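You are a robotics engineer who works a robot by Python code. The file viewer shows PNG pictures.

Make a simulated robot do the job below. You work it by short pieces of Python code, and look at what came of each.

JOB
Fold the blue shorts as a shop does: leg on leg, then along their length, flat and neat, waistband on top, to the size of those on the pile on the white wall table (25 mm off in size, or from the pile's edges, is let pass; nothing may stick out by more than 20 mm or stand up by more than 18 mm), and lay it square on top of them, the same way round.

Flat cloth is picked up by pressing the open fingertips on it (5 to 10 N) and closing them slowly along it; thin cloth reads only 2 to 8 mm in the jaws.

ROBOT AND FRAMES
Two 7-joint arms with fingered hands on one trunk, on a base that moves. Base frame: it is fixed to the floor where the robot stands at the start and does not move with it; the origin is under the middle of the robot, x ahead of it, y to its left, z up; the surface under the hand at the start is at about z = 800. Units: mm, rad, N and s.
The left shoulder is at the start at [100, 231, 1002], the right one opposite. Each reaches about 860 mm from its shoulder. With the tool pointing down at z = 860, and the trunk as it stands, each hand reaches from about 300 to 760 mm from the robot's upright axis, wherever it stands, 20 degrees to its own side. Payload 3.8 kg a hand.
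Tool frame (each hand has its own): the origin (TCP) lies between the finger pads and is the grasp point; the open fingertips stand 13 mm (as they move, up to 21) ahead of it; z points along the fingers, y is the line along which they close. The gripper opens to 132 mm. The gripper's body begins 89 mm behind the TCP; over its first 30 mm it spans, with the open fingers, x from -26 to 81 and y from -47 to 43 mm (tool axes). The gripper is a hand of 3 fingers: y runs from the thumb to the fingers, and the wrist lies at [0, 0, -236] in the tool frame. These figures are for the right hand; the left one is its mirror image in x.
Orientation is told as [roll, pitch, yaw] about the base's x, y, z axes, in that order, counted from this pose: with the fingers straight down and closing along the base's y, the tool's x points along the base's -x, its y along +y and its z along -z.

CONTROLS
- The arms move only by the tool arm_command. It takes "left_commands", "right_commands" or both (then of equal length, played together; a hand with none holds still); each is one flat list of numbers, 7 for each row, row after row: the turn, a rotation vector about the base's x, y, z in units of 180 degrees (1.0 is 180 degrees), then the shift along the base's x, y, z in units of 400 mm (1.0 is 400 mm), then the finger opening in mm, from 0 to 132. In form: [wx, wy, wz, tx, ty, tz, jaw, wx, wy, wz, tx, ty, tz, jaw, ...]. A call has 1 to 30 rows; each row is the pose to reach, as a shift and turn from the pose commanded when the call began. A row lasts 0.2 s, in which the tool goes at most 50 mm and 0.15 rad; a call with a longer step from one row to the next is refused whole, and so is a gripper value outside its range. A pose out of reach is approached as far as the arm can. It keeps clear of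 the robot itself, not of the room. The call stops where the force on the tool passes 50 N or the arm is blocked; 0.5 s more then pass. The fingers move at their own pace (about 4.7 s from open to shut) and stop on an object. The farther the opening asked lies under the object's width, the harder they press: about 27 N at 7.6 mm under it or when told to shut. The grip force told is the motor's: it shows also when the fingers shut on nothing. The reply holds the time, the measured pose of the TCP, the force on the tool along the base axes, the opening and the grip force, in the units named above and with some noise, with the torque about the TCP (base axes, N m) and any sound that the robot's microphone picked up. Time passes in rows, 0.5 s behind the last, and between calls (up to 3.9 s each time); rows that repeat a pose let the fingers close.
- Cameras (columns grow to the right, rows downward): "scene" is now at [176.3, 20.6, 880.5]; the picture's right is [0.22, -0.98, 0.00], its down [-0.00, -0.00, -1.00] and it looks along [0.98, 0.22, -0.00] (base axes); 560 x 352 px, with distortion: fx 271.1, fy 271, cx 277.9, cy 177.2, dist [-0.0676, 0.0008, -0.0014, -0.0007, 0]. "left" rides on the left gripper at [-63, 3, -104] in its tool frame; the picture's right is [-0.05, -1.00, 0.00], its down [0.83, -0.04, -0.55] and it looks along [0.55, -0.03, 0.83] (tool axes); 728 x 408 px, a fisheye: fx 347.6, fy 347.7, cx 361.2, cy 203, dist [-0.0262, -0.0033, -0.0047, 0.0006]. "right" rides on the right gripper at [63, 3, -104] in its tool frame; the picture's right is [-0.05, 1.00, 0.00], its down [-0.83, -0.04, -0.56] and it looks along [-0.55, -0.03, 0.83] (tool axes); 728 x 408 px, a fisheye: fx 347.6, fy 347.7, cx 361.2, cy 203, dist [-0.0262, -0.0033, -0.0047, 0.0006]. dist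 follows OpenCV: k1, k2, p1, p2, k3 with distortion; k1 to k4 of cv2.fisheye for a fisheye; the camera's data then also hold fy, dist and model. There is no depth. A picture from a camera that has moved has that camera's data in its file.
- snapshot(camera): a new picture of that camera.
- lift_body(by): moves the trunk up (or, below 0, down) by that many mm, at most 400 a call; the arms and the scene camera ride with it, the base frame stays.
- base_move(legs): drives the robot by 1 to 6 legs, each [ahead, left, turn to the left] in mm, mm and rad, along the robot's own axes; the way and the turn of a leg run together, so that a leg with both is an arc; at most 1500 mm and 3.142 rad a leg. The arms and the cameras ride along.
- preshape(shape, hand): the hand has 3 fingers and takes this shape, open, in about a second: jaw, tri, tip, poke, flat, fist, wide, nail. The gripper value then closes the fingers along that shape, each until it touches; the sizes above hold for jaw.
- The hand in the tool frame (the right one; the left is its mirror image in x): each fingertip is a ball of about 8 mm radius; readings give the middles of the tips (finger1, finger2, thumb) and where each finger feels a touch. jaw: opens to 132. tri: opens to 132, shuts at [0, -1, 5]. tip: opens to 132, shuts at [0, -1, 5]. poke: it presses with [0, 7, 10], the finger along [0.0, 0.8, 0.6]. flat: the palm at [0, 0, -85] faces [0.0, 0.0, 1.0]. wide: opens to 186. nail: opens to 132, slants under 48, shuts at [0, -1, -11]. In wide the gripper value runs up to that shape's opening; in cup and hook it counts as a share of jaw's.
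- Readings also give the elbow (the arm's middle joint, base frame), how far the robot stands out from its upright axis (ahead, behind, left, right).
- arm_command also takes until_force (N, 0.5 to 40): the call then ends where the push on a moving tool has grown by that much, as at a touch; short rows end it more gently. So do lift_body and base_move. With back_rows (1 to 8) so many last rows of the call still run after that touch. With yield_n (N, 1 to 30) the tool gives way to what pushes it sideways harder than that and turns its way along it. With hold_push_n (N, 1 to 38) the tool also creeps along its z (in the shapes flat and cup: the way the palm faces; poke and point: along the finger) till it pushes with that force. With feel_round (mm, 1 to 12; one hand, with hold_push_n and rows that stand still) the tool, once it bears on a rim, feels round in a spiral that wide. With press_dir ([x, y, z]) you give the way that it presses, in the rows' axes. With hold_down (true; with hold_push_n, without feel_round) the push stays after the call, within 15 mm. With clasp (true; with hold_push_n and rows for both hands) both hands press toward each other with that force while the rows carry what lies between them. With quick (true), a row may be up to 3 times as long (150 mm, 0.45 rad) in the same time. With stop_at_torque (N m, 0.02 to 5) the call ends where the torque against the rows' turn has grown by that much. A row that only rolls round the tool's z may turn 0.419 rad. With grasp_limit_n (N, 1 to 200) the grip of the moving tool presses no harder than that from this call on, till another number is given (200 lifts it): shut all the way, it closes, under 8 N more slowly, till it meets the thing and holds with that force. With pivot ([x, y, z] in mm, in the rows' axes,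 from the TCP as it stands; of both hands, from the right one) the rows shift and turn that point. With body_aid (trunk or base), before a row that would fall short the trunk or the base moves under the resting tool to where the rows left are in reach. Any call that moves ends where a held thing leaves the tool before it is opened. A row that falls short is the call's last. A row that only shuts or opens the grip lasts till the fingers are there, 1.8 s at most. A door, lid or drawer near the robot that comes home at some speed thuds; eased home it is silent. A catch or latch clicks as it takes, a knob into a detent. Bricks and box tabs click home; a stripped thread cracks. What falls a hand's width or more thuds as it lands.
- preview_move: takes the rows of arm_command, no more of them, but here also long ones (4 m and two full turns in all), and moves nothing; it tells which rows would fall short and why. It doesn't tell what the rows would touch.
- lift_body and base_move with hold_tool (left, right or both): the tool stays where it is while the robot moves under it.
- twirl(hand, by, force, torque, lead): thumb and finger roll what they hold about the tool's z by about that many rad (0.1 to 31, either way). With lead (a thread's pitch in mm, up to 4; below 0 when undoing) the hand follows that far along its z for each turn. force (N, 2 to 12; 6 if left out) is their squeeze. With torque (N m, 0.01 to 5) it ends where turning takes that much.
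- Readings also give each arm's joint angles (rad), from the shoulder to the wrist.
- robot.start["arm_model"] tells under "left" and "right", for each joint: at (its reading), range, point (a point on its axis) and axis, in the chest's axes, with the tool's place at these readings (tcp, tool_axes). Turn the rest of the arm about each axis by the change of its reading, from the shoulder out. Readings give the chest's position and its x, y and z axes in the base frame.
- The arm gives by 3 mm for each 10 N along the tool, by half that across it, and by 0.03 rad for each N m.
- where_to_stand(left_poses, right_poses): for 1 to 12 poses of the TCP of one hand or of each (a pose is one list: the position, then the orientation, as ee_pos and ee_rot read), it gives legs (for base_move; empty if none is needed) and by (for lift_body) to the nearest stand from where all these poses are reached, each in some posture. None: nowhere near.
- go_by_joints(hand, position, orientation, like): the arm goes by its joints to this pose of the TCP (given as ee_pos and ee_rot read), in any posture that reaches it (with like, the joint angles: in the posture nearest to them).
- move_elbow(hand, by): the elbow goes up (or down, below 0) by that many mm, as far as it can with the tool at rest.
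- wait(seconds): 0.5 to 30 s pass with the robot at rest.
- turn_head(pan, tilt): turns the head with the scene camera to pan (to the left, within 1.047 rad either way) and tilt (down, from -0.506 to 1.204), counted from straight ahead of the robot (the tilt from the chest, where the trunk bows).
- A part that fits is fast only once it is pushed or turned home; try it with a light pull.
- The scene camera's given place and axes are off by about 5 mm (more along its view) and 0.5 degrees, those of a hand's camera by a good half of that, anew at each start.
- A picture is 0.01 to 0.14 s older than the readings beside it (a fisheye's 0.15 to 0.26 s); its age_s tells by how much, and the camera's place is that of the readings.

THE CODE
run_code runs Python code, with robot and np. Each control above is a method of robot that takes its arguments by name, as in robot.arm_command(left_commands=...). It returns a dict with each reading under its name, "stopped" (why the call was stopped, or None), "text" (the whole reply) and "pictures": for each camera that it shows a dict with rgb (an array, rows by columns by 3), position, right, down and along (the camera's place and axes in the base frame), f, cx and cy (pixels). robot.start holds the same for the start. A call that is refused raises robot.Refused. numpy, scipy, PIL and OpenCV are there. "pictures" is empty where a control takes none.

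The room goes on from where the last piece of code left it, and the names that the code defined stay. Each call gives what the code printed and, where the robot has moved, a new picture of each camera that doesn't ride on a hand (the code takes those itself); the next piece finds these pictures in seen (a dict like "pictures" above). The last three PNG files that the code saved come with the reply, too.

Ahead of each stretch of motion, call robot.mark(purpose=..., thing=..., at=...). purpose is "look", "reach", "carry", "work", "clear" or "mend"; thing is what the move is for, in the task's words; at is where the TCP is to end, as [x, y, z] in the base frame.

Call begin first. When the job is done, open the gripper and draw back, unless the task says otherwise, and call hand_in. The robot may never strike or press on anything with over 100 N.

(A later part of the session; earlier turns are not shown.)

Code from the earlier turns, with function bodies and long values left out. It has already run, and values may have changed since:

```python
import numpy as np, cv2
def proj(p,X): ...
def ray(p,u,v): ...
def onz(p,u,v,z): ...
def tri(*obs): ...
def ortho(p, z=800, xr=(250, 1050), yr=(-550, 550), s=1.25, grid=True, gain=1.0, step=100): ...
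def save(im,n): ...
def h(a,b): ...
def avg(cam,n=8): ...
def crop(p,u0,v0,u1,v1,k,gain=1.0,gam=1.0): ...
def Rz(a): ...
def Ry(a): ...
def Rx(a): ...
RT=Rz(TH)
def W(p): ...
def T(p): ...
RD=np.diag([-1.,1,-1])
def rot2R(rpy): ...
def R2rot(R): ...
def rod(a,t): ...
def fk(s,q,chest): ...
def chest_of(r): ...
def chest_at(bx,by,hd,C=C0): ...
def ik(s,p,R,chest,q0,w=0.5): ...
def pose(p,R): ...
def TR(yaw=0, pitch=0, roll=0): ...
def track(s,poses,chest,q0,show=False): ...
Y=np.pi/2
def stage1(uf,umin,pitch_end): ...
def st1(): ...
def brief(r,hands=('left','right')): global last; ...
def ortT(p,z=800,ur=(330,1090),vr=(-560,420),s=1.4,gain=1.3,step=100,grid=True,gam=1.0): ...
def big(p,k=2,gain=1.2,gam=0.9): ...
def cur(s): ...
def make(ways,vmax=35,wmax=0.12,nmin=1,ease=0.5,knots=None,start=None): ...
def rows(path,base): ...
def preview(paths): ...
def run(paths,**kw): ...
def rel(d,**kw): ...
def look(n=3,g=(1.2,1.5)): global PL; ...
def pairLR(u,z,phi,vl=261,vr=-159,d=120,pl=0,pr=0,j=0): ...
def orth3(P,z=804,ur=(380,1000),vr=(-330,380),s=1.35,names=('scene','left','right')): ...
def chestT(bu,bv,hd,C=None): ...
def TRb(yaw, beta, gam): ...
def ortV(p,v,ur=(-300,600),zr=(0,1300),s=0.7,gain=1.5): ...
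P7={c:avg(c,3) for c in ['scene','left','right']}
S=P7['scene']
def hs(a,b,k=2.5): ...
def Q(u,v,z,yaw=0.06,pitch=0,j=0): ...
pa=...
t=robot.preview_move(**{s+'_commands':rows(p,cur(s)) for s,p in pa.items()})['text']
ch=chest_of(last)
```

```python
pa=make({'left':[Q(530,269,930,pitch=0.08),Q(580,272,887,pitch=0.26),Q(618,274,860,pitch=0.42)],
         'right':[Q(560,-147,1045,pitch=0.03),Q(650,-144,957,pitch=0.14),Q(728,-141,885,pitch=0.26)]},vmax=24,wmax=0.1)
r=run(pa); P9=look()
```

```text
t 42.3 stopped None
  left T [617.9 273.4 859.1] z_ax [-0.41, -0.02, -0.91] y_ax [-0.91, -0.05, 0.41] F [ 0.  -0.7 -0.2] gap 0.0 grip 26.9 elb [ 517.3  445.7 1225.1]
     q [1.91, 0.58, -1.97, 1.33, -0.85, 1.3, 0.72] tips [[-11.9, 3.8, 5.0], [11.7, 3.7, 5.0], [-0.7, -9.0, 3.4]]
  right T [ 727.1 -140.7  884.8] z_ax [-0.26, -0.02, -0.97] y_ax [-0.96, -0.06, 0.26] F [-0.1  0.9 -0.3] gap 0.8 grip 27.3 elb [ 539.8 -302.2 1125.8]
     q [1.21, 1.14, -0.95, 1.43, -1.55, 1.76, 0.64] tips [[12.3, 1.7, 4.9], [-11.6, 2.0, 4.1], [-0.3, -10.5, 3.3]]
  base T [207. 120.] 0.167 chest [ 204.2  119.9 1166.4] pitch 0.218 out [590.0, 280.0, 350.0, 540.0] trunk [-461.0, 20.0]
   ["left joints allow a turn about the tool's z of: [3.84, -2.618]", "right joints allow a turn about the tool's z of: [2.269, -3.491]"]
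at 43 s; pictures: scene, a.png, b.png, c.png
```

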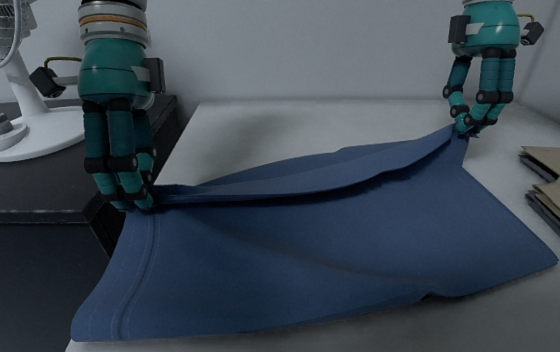

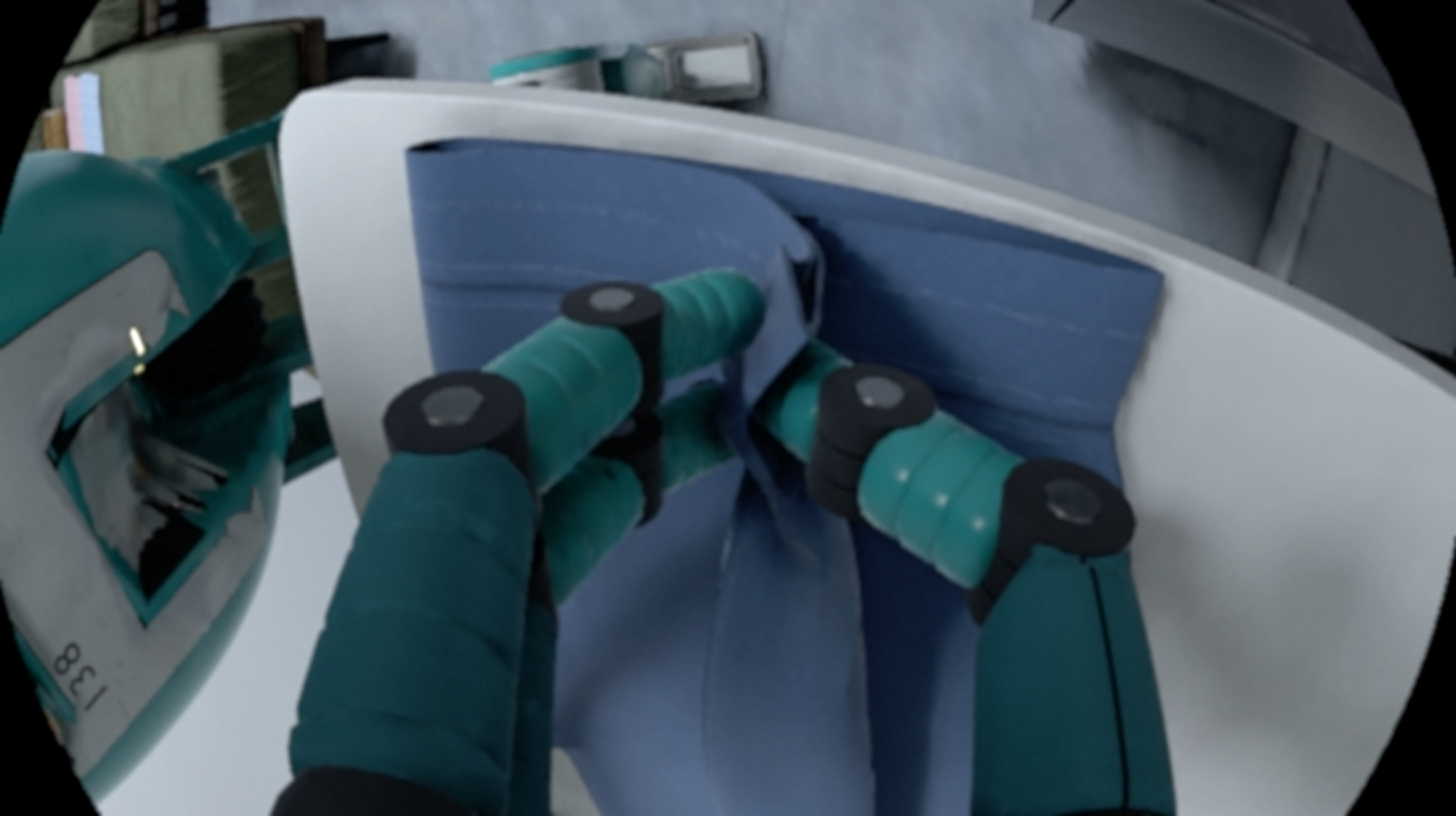

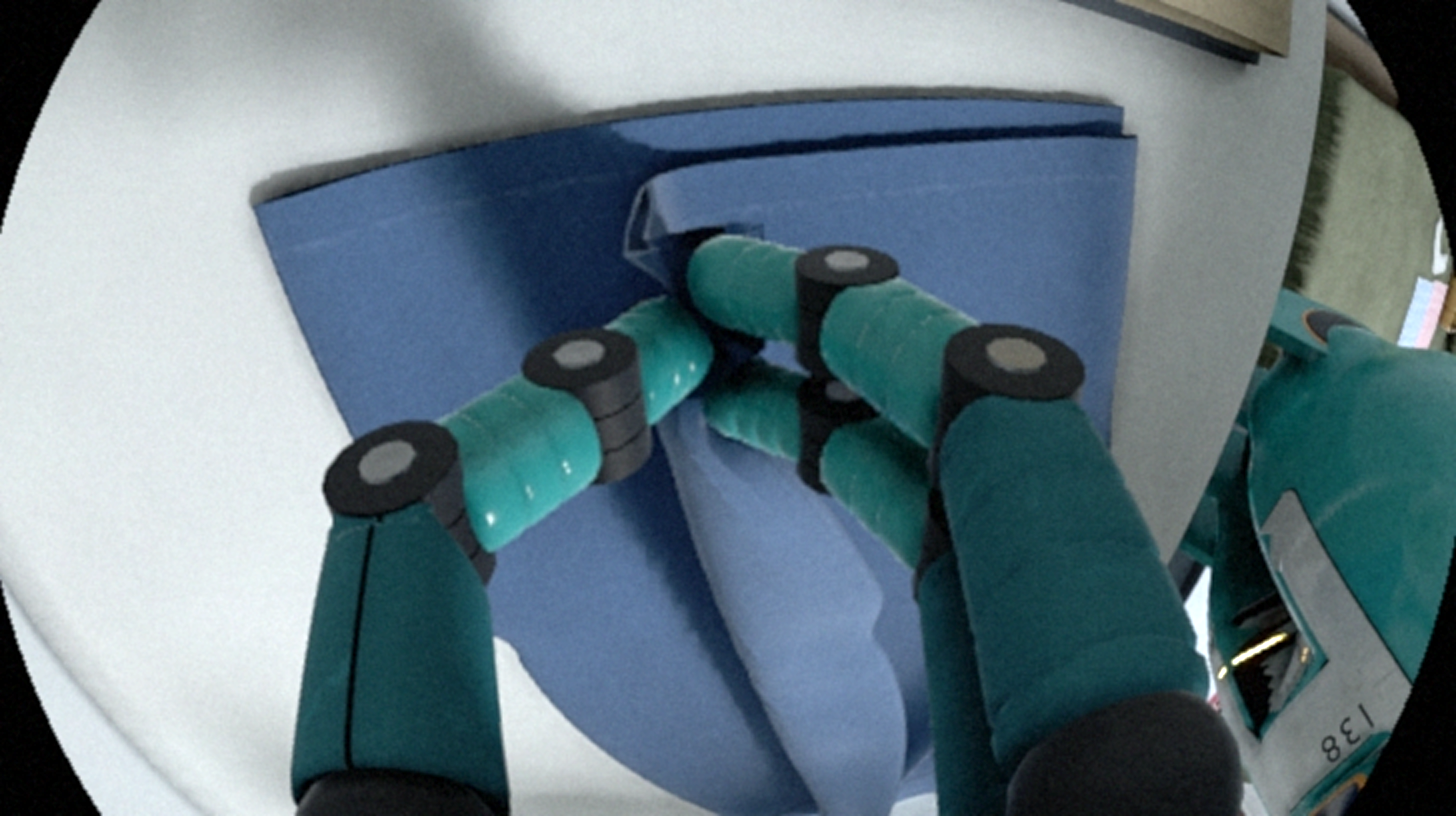

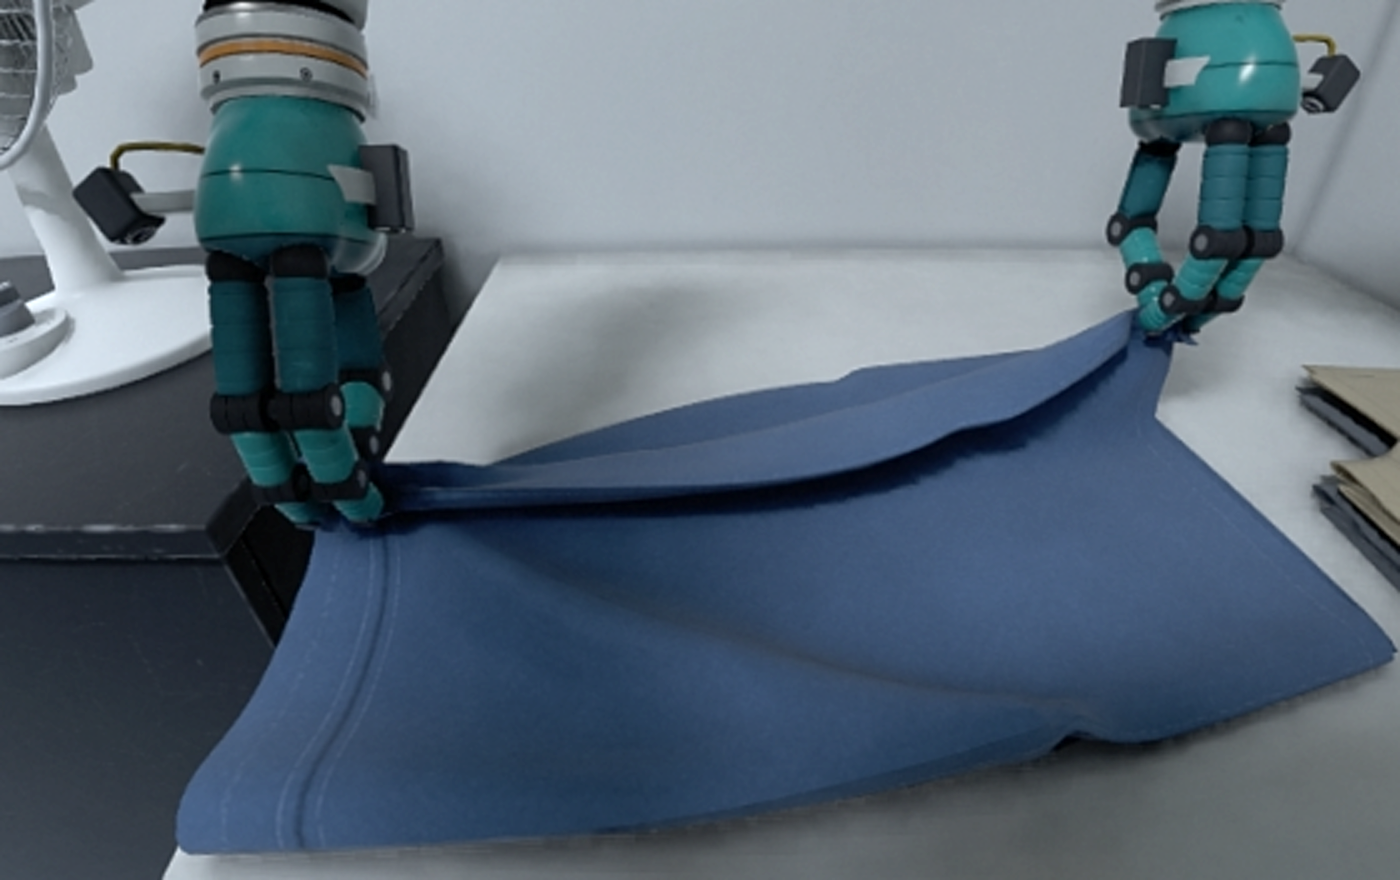

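```python
orth3(P9,z=810,ur=(440,900),vr=(-260,350),s=1.9)
```

```text
at 43 s; pictures: a.png, b.png, c.png
```

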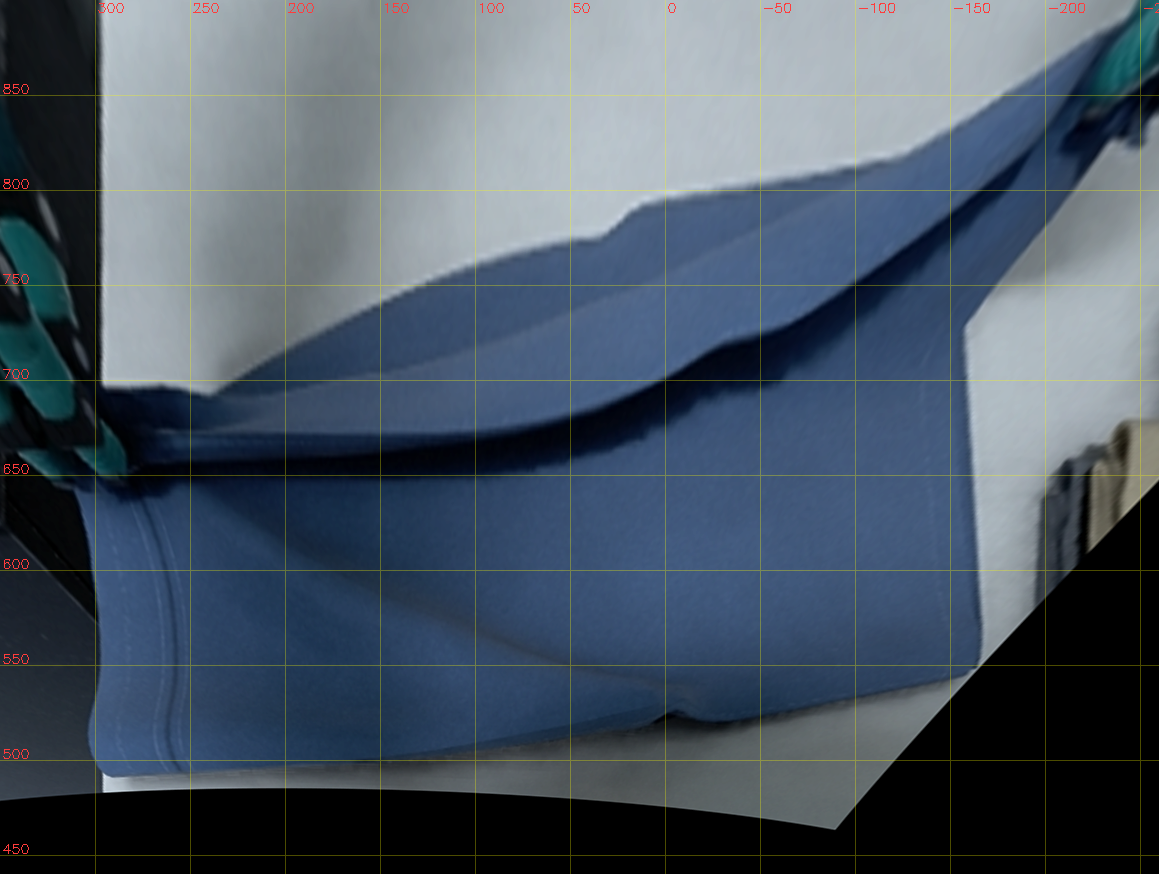

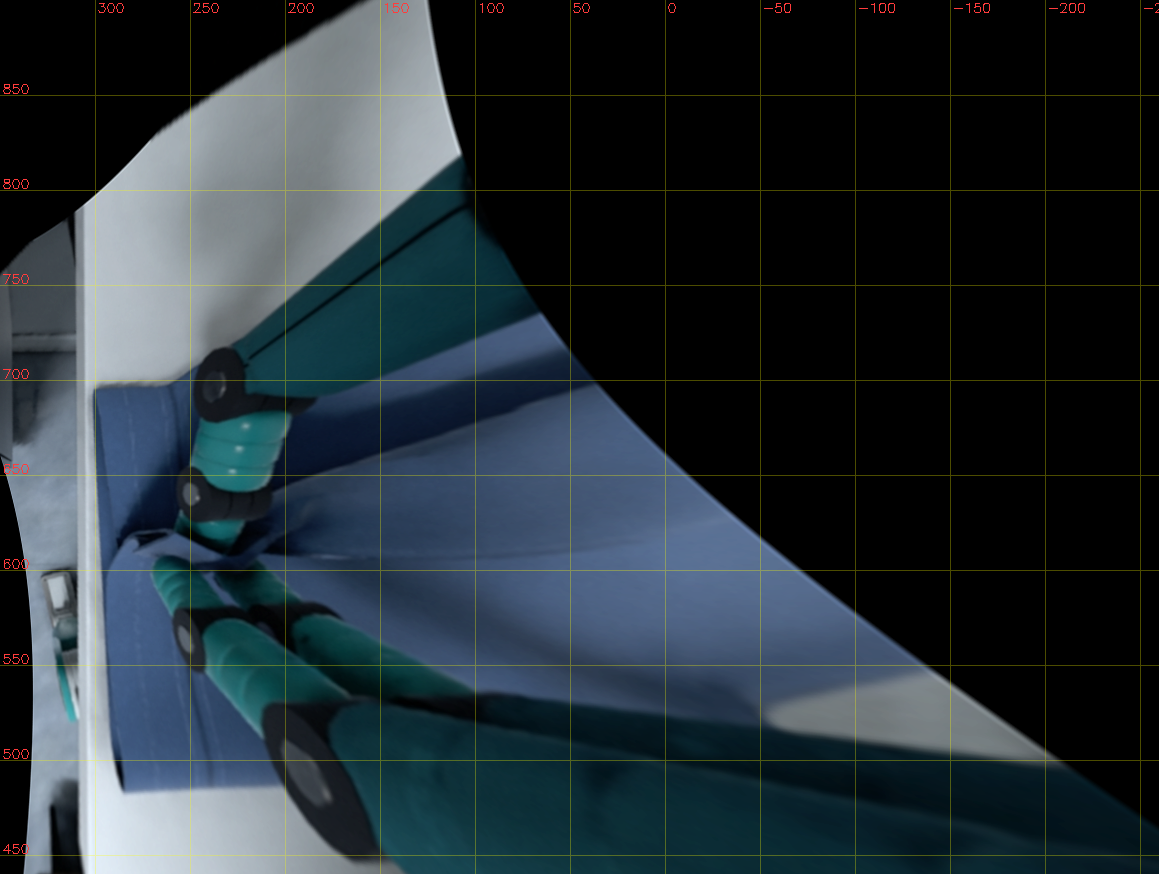

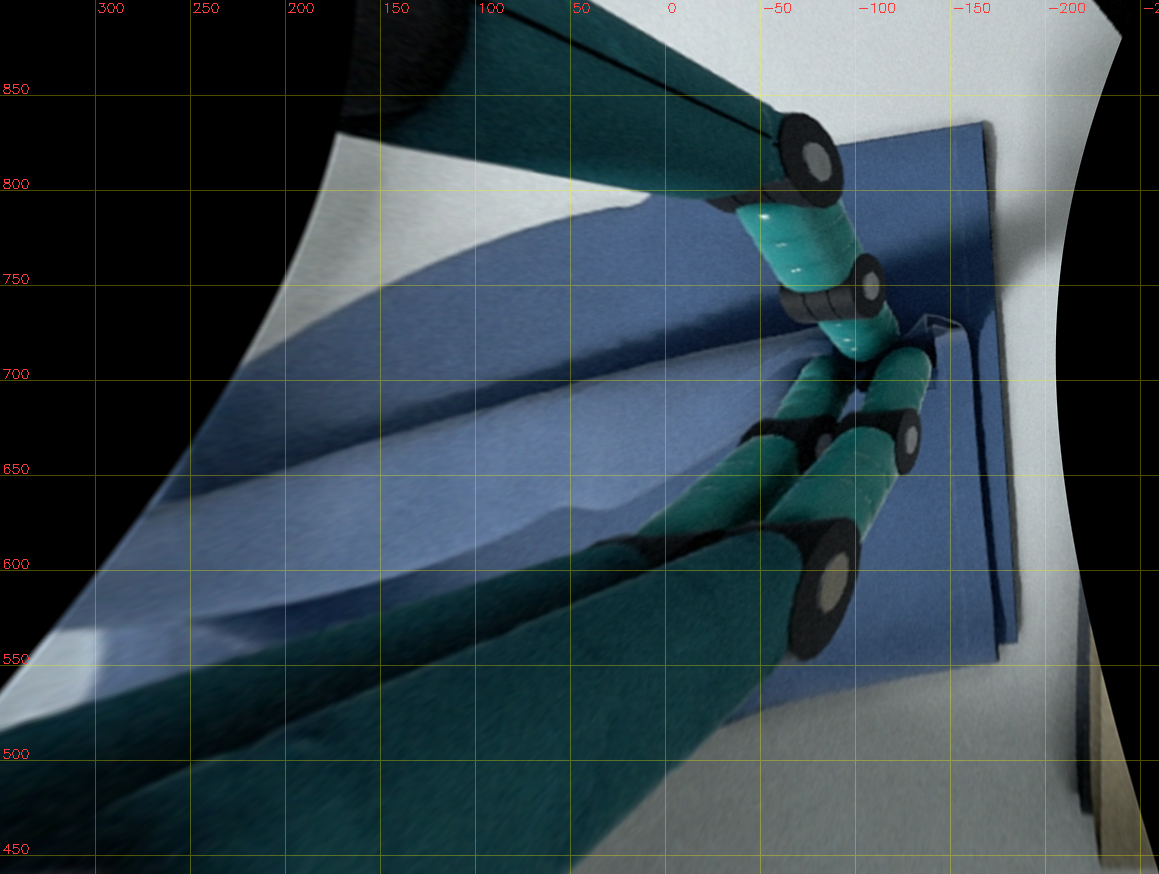

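```python
pa=make({'left':[Q(650,273,842,pitch=0.55),Q(670,272,835,pitch=0.65)],
         'right':[Q(775,-141,848,pitch=0.33),Q(803,-141,835,pitch=0.38)]},vmax=16,wmax=0.07)
t=robot.preview_move(**{s+'_commands':rows(p,cur(s)) for s,p in pa.items()})['text']; print(t)
if 'every row is in reach' in t:
    r=run(pa); P10=look()
```

```text
left hand would fall short: row 8 (row 8: the arm is stretched; short by 4.0 mm and 0.017 rad; the last pose is in reach with the trunk moved by -100.0 mm; with body_aid the robot looks for a place from which the rows are in reach)
left fingertips at the last pose, as now bent (base frame): [[621.0, 367.0, 834.0], [626.0, 343.0, 834.0], [635.0, 357.0, 828.0]]
right fingertips at the last pose, as now bent (base frame): [[814.0, -50.0, 831.0], [809.0, -26.0, 832.0], [823.0, -36.0, 828.0]]
at 43 s; pictures: scene
```

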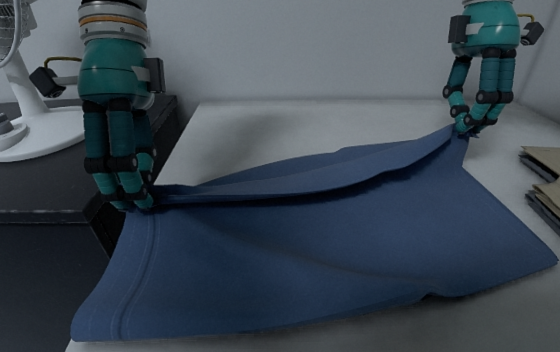

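```python
pa=make({'left':[Q(648,273,842,pitch=0.48),Q(667,272,833,pitch=0.52)],
         'right':[Q(775,-141,848,pitch=0.32),Q(803,-141,834,pitch=0.36)]},vmax=16,wmax=0.07)
t=robot.preview_move(**{s+'_commands':rows(p,cur(s)) for s,p in pa.items()})['text']; print(t)
if 'every row is in reach' in t:
    r=run(pa); P10=look()
```

```text
every row is in reach
left fingertips at the last pose, as now bent (base frame): [[618.0, 366.0, 831.0], [623.0, 343.0, 831.0], [633.0, 357.0, 827.0]]
right fingertips at the last pose, as now bent (base frame): [[814.0, -50.0, 830.0], [809.0, -26.0, 831.0], [823.0, -36.0, 827.0]]
t 44.9 stopped None
  left T [666.4 272.7 833.9] z_ax [-0.49, -0.03, -0.87] y_ax [-0.87, -0.05, 0.49] F [ 0.2 -1.3 -0.1] gap 0.0 grip 26.7 elb [ 530.   386.5 1157.1]
     q [1.77, 0.35, -1.94, 0.76, -0.8, 1.57, 0.49] tips [[-11.9, 3.8, 5.0], [11.7, 3.7, 5.0], [-0.7, -9.0, 3.4]]
  right T [ 803.3 -141.2  833.9] z_ax [-0.35, -0.02, -0.94] y_ax [-0.94, -0.06, 0.35] F [-0.4  1.4 -0.2] gap 0.4 grip 27.1 elb [ 594.2 -180.2 1106.2]
     q [1.39, 0.75, -1.07, 0.57, -1.66, 1.76, 0.19] tips [[12.3, 1.7, 4.9], [-11.6, 2.0, 4.1], [-0.3, -10.5, 3.3]]
  base T [207. 120.] 0.167 chest [ 203.8  119.9 1166.4] pitch 0.217 out [680.0, 280.0, 300.0, 450.0] trunk [-461.0, 20.0]
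   ["left joints allow a turn about the tool's z of: [3.491, -2.618]", "right joints allow a turn about the tool's z of: [2.793, -3.142]"]
at 45 s; pictures: scene, a.png, b.png, c.png
```

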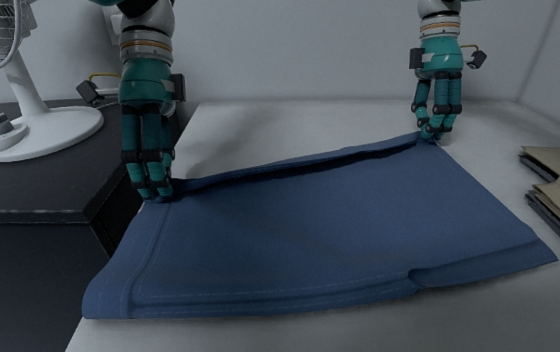

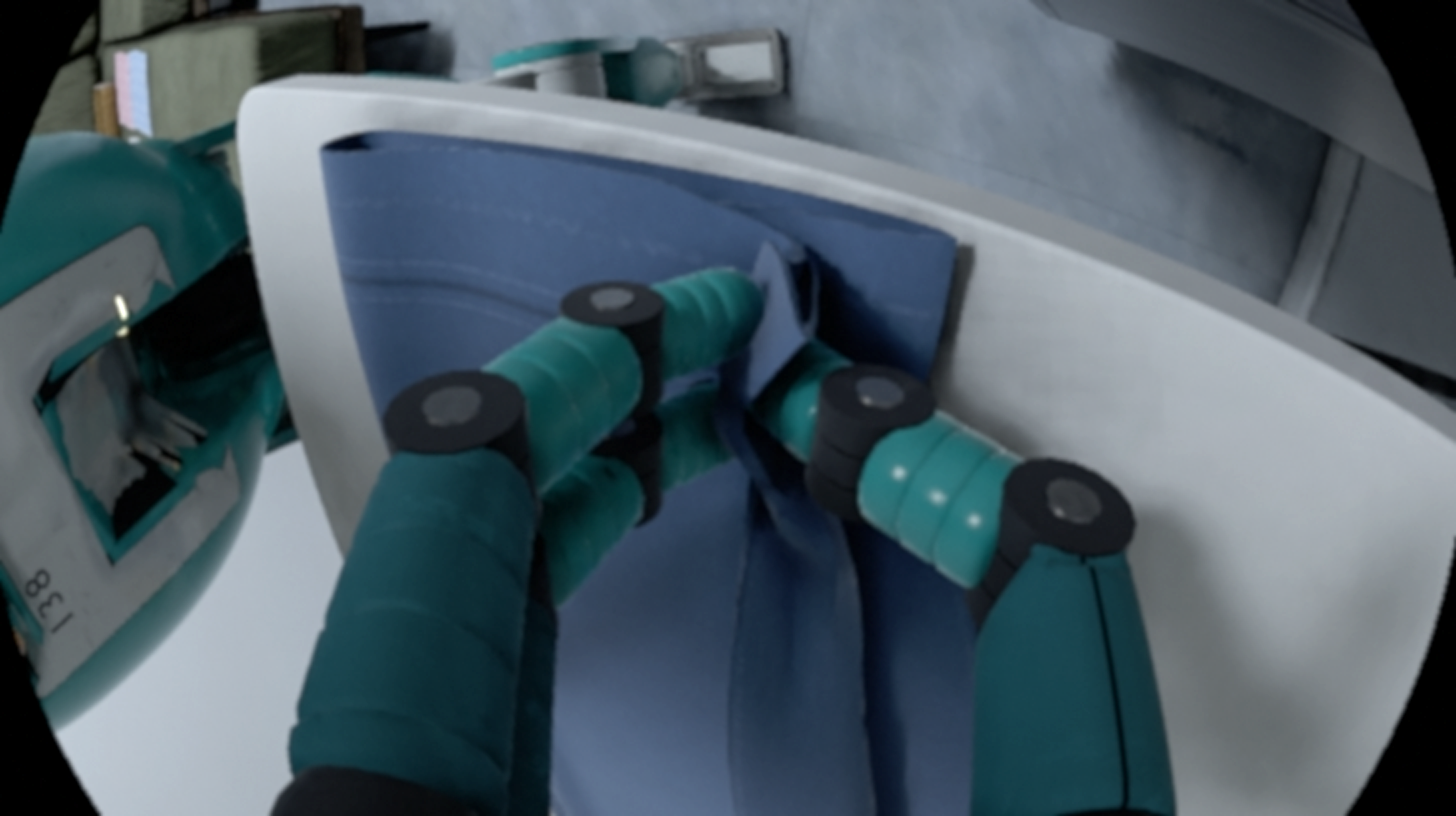

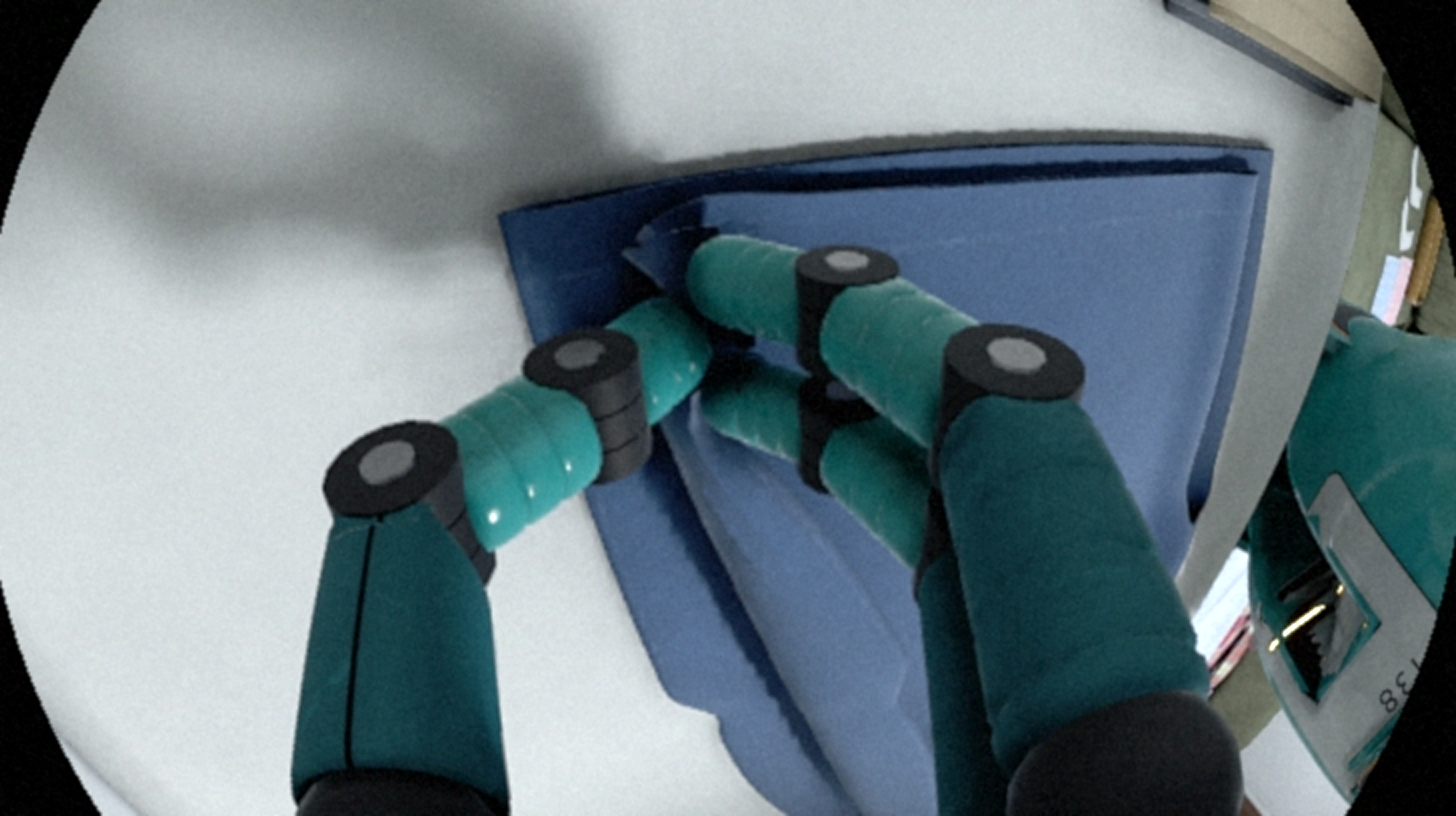

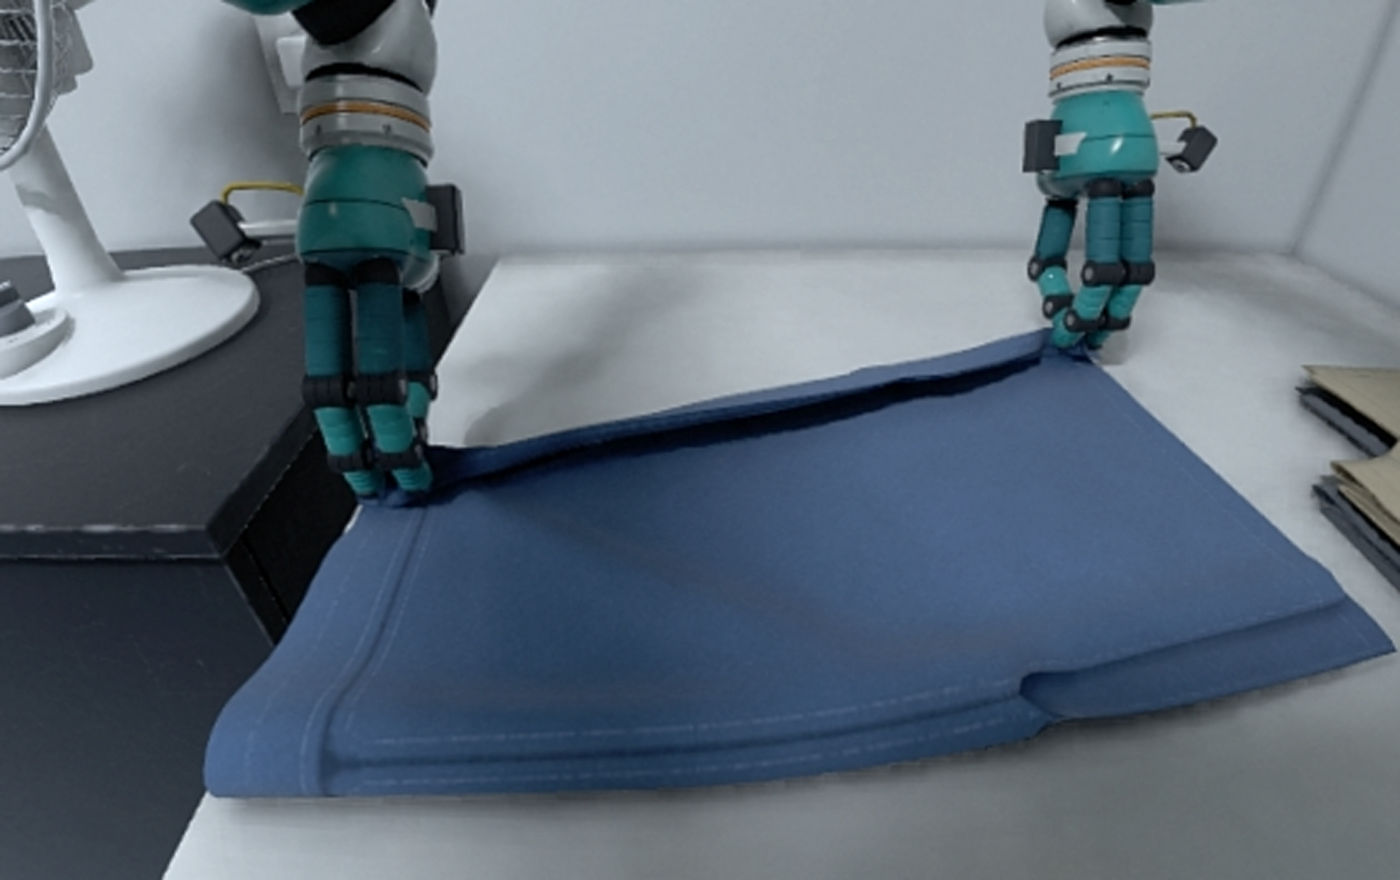

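```python
robot.mark(purpose='clear',thing='blue shorts, leg on leg',at=W([660,272,885]).tolist())
pa={'left':[Q(665,271,833,pitch=0.5,j=14),Q(664,271,835,pitch=0.5,j=20),Q(663,271,837,pitch=0.5,j=26),Q(663,271,840,pitch=0.48,j=32),Q(663,271,845,pitch=0.45,j=36),Q(663,271,855,pitch=0.4,j=40),Q(663,271,868,pitch=0.32,j=40),Q(663,271,880,pitch=0.24,j=40),Q(663,271,886,pitch=0.18,j=40)],
    'right':[Q(801,-140,833,pitch=0.35,j=14),Q(800,-140,834,pitch=0.35,j=20),Q(799,-140,836,pitch=0.35,j=26),Q(799,-140,839,pitch=0.34,j=32),Q(799,-140,844,pitch=0.32,j=36),Q(799,-140,854,pitch=0.28,j=40),Q(798,-140,867,pitch=0.22,j=40),Q(796,-138,880,pitch=0.16,j=40),Q(792,-135,888,pitch=0.1,j=40)]}
r=run(pa); P11=look()
```

```text
t 47.2 stopped None
  left T [663.9 271.3 885.7] z_ax [-0.18, -0.01, -0.98] y_ax [-0.98, -0.06, 0.18] F [-0.6 -0.4 -0.5] gap 39.6 grip 0.0 elb [ 509.   444.9 1263.1]
     q [2.02, 0.62, -2.01, 1.41, -0.95, 1.14, 0.8] tips [[-11.7, 27.7, 4.5], [12.0, 28.6, 5.2], [0.5, -29.0, 4.1]]
  right T [ 791.7 -135.4  887.2] z_ax [-0.1, -0.0, -0.99] y_ax [-0.99, -0.06, 0.1] F [ 0.5  0.5 -0.4] gap 39.2 grip 0.1 elb [ 555.6 -281.2 1129.1]
     q [1.28, 1.08, -0.97, 1.27, -1.65, 1.65, 0.56] tips [[11.9, 29.0, 5.3], [-11.8, 28.6, 5.4], [-0.6, -28.7, 4.4]]
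  base T [207. 120.] 0.167 chest [ 203.7  119.7 1166.6] pitch 0.216 out [610.0, 280.0, 350.0, 520.0] trunk [-461.0, 20.0]
   ["left joints allow a turn about the tool's z of: [3.84, -2.618]", "right joints allow a turn about the tool's z of: [2.443, -3.491]"]
at 47 s; pictures: scene, a.png, b.png, c.png
```

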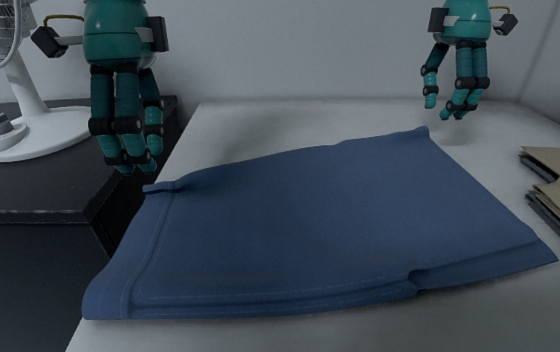

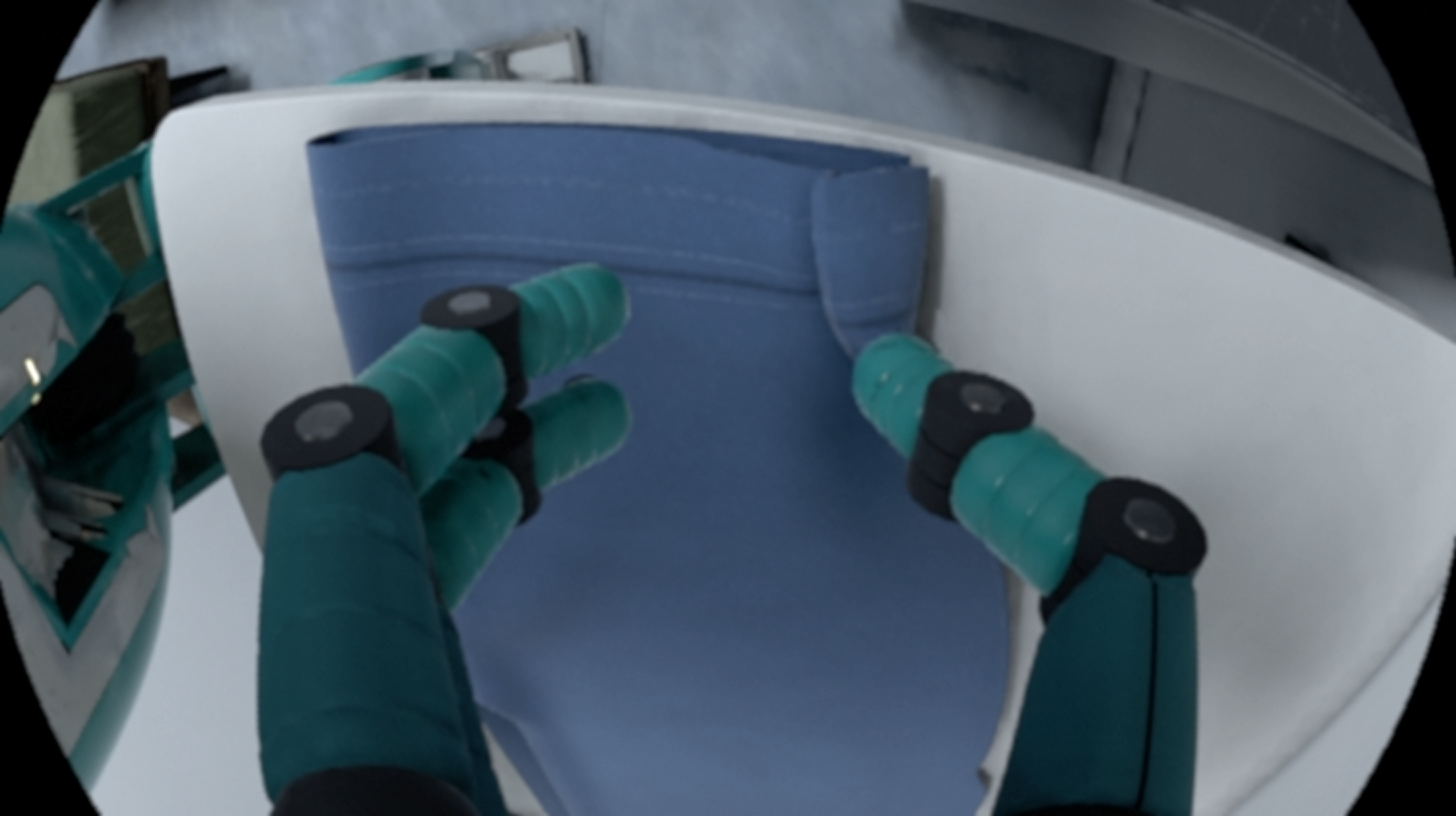

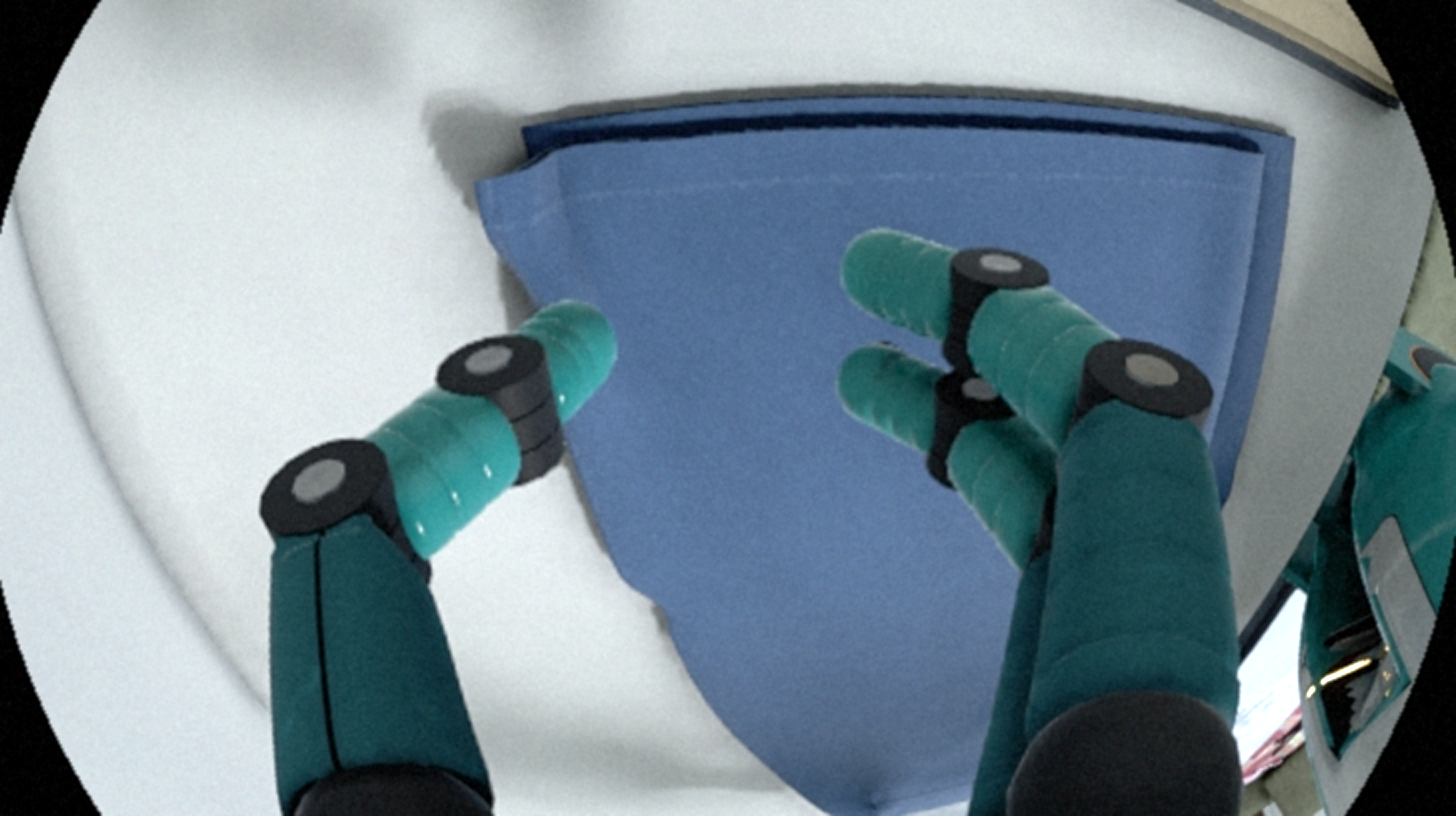

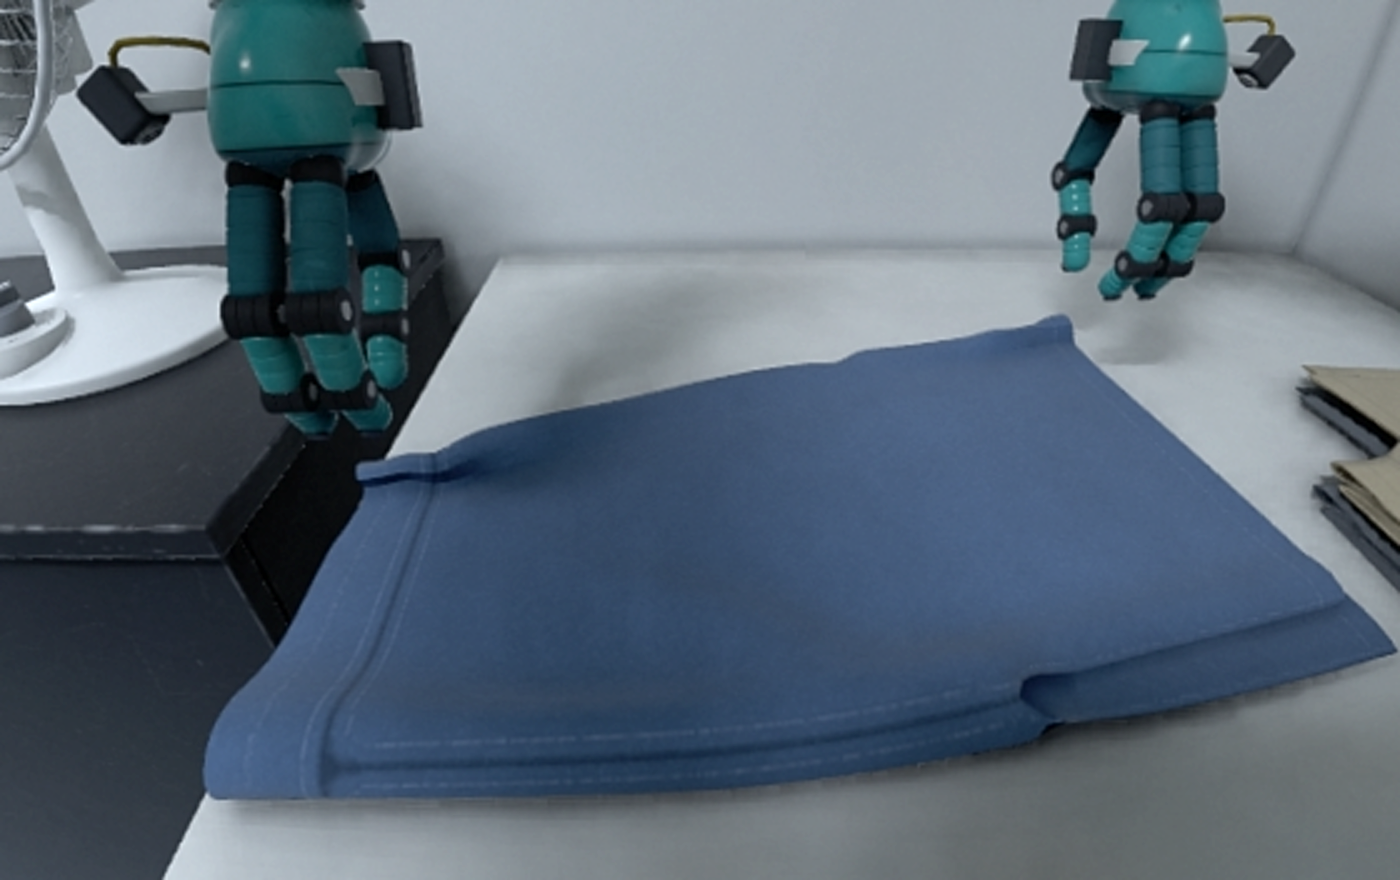

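```python
P11={c:avg(c,8) for c in ['scene','left','right']}
a=crop(P11['scene'],120,160,220,210,7,1.6,0.8); b=crop(P11['scene'],370,110,470,160,7,1.6,0.8)
c=crop(P11['left'],380,55,520,195,5,1.6,0.8); d=crop(P11['right'],205,45,345,185,5,1.8,0.8)
save(np.vstack([np.hstack([a,b]),np.hstack([c,d])]),'a.png')
save(ortT(P11['left'],812,ur=(470,760),vr=(120,340),s=3.5,step=20,gain=1.5),'b.png')
save(ortT(P11['right'],812,ur=(480,900),vr=(-240,320),s=2,step=50,gain=1.6),'c.png')
X,e=tri((P11['scene'],*hs(1062,316)),(P11['right'],*h(478,183))); print('hem corner',T(X),e)
X,e=tri((P11['scene'],*hs(357,467)),(P11['left'],*h(828,174))); print('waist curl',T(X),e)
```

```text
hem corner [ 849.2 -154.4  820.1] [array([0.5, 0.4]), array([-1.4,  2. ])]
waist curl [674.2 296.3 825.2] [array([ 1.3, -0.7]), array([-1.7, -3.2])]
at 47 s; pictures: a.png, b.png, c.png
```

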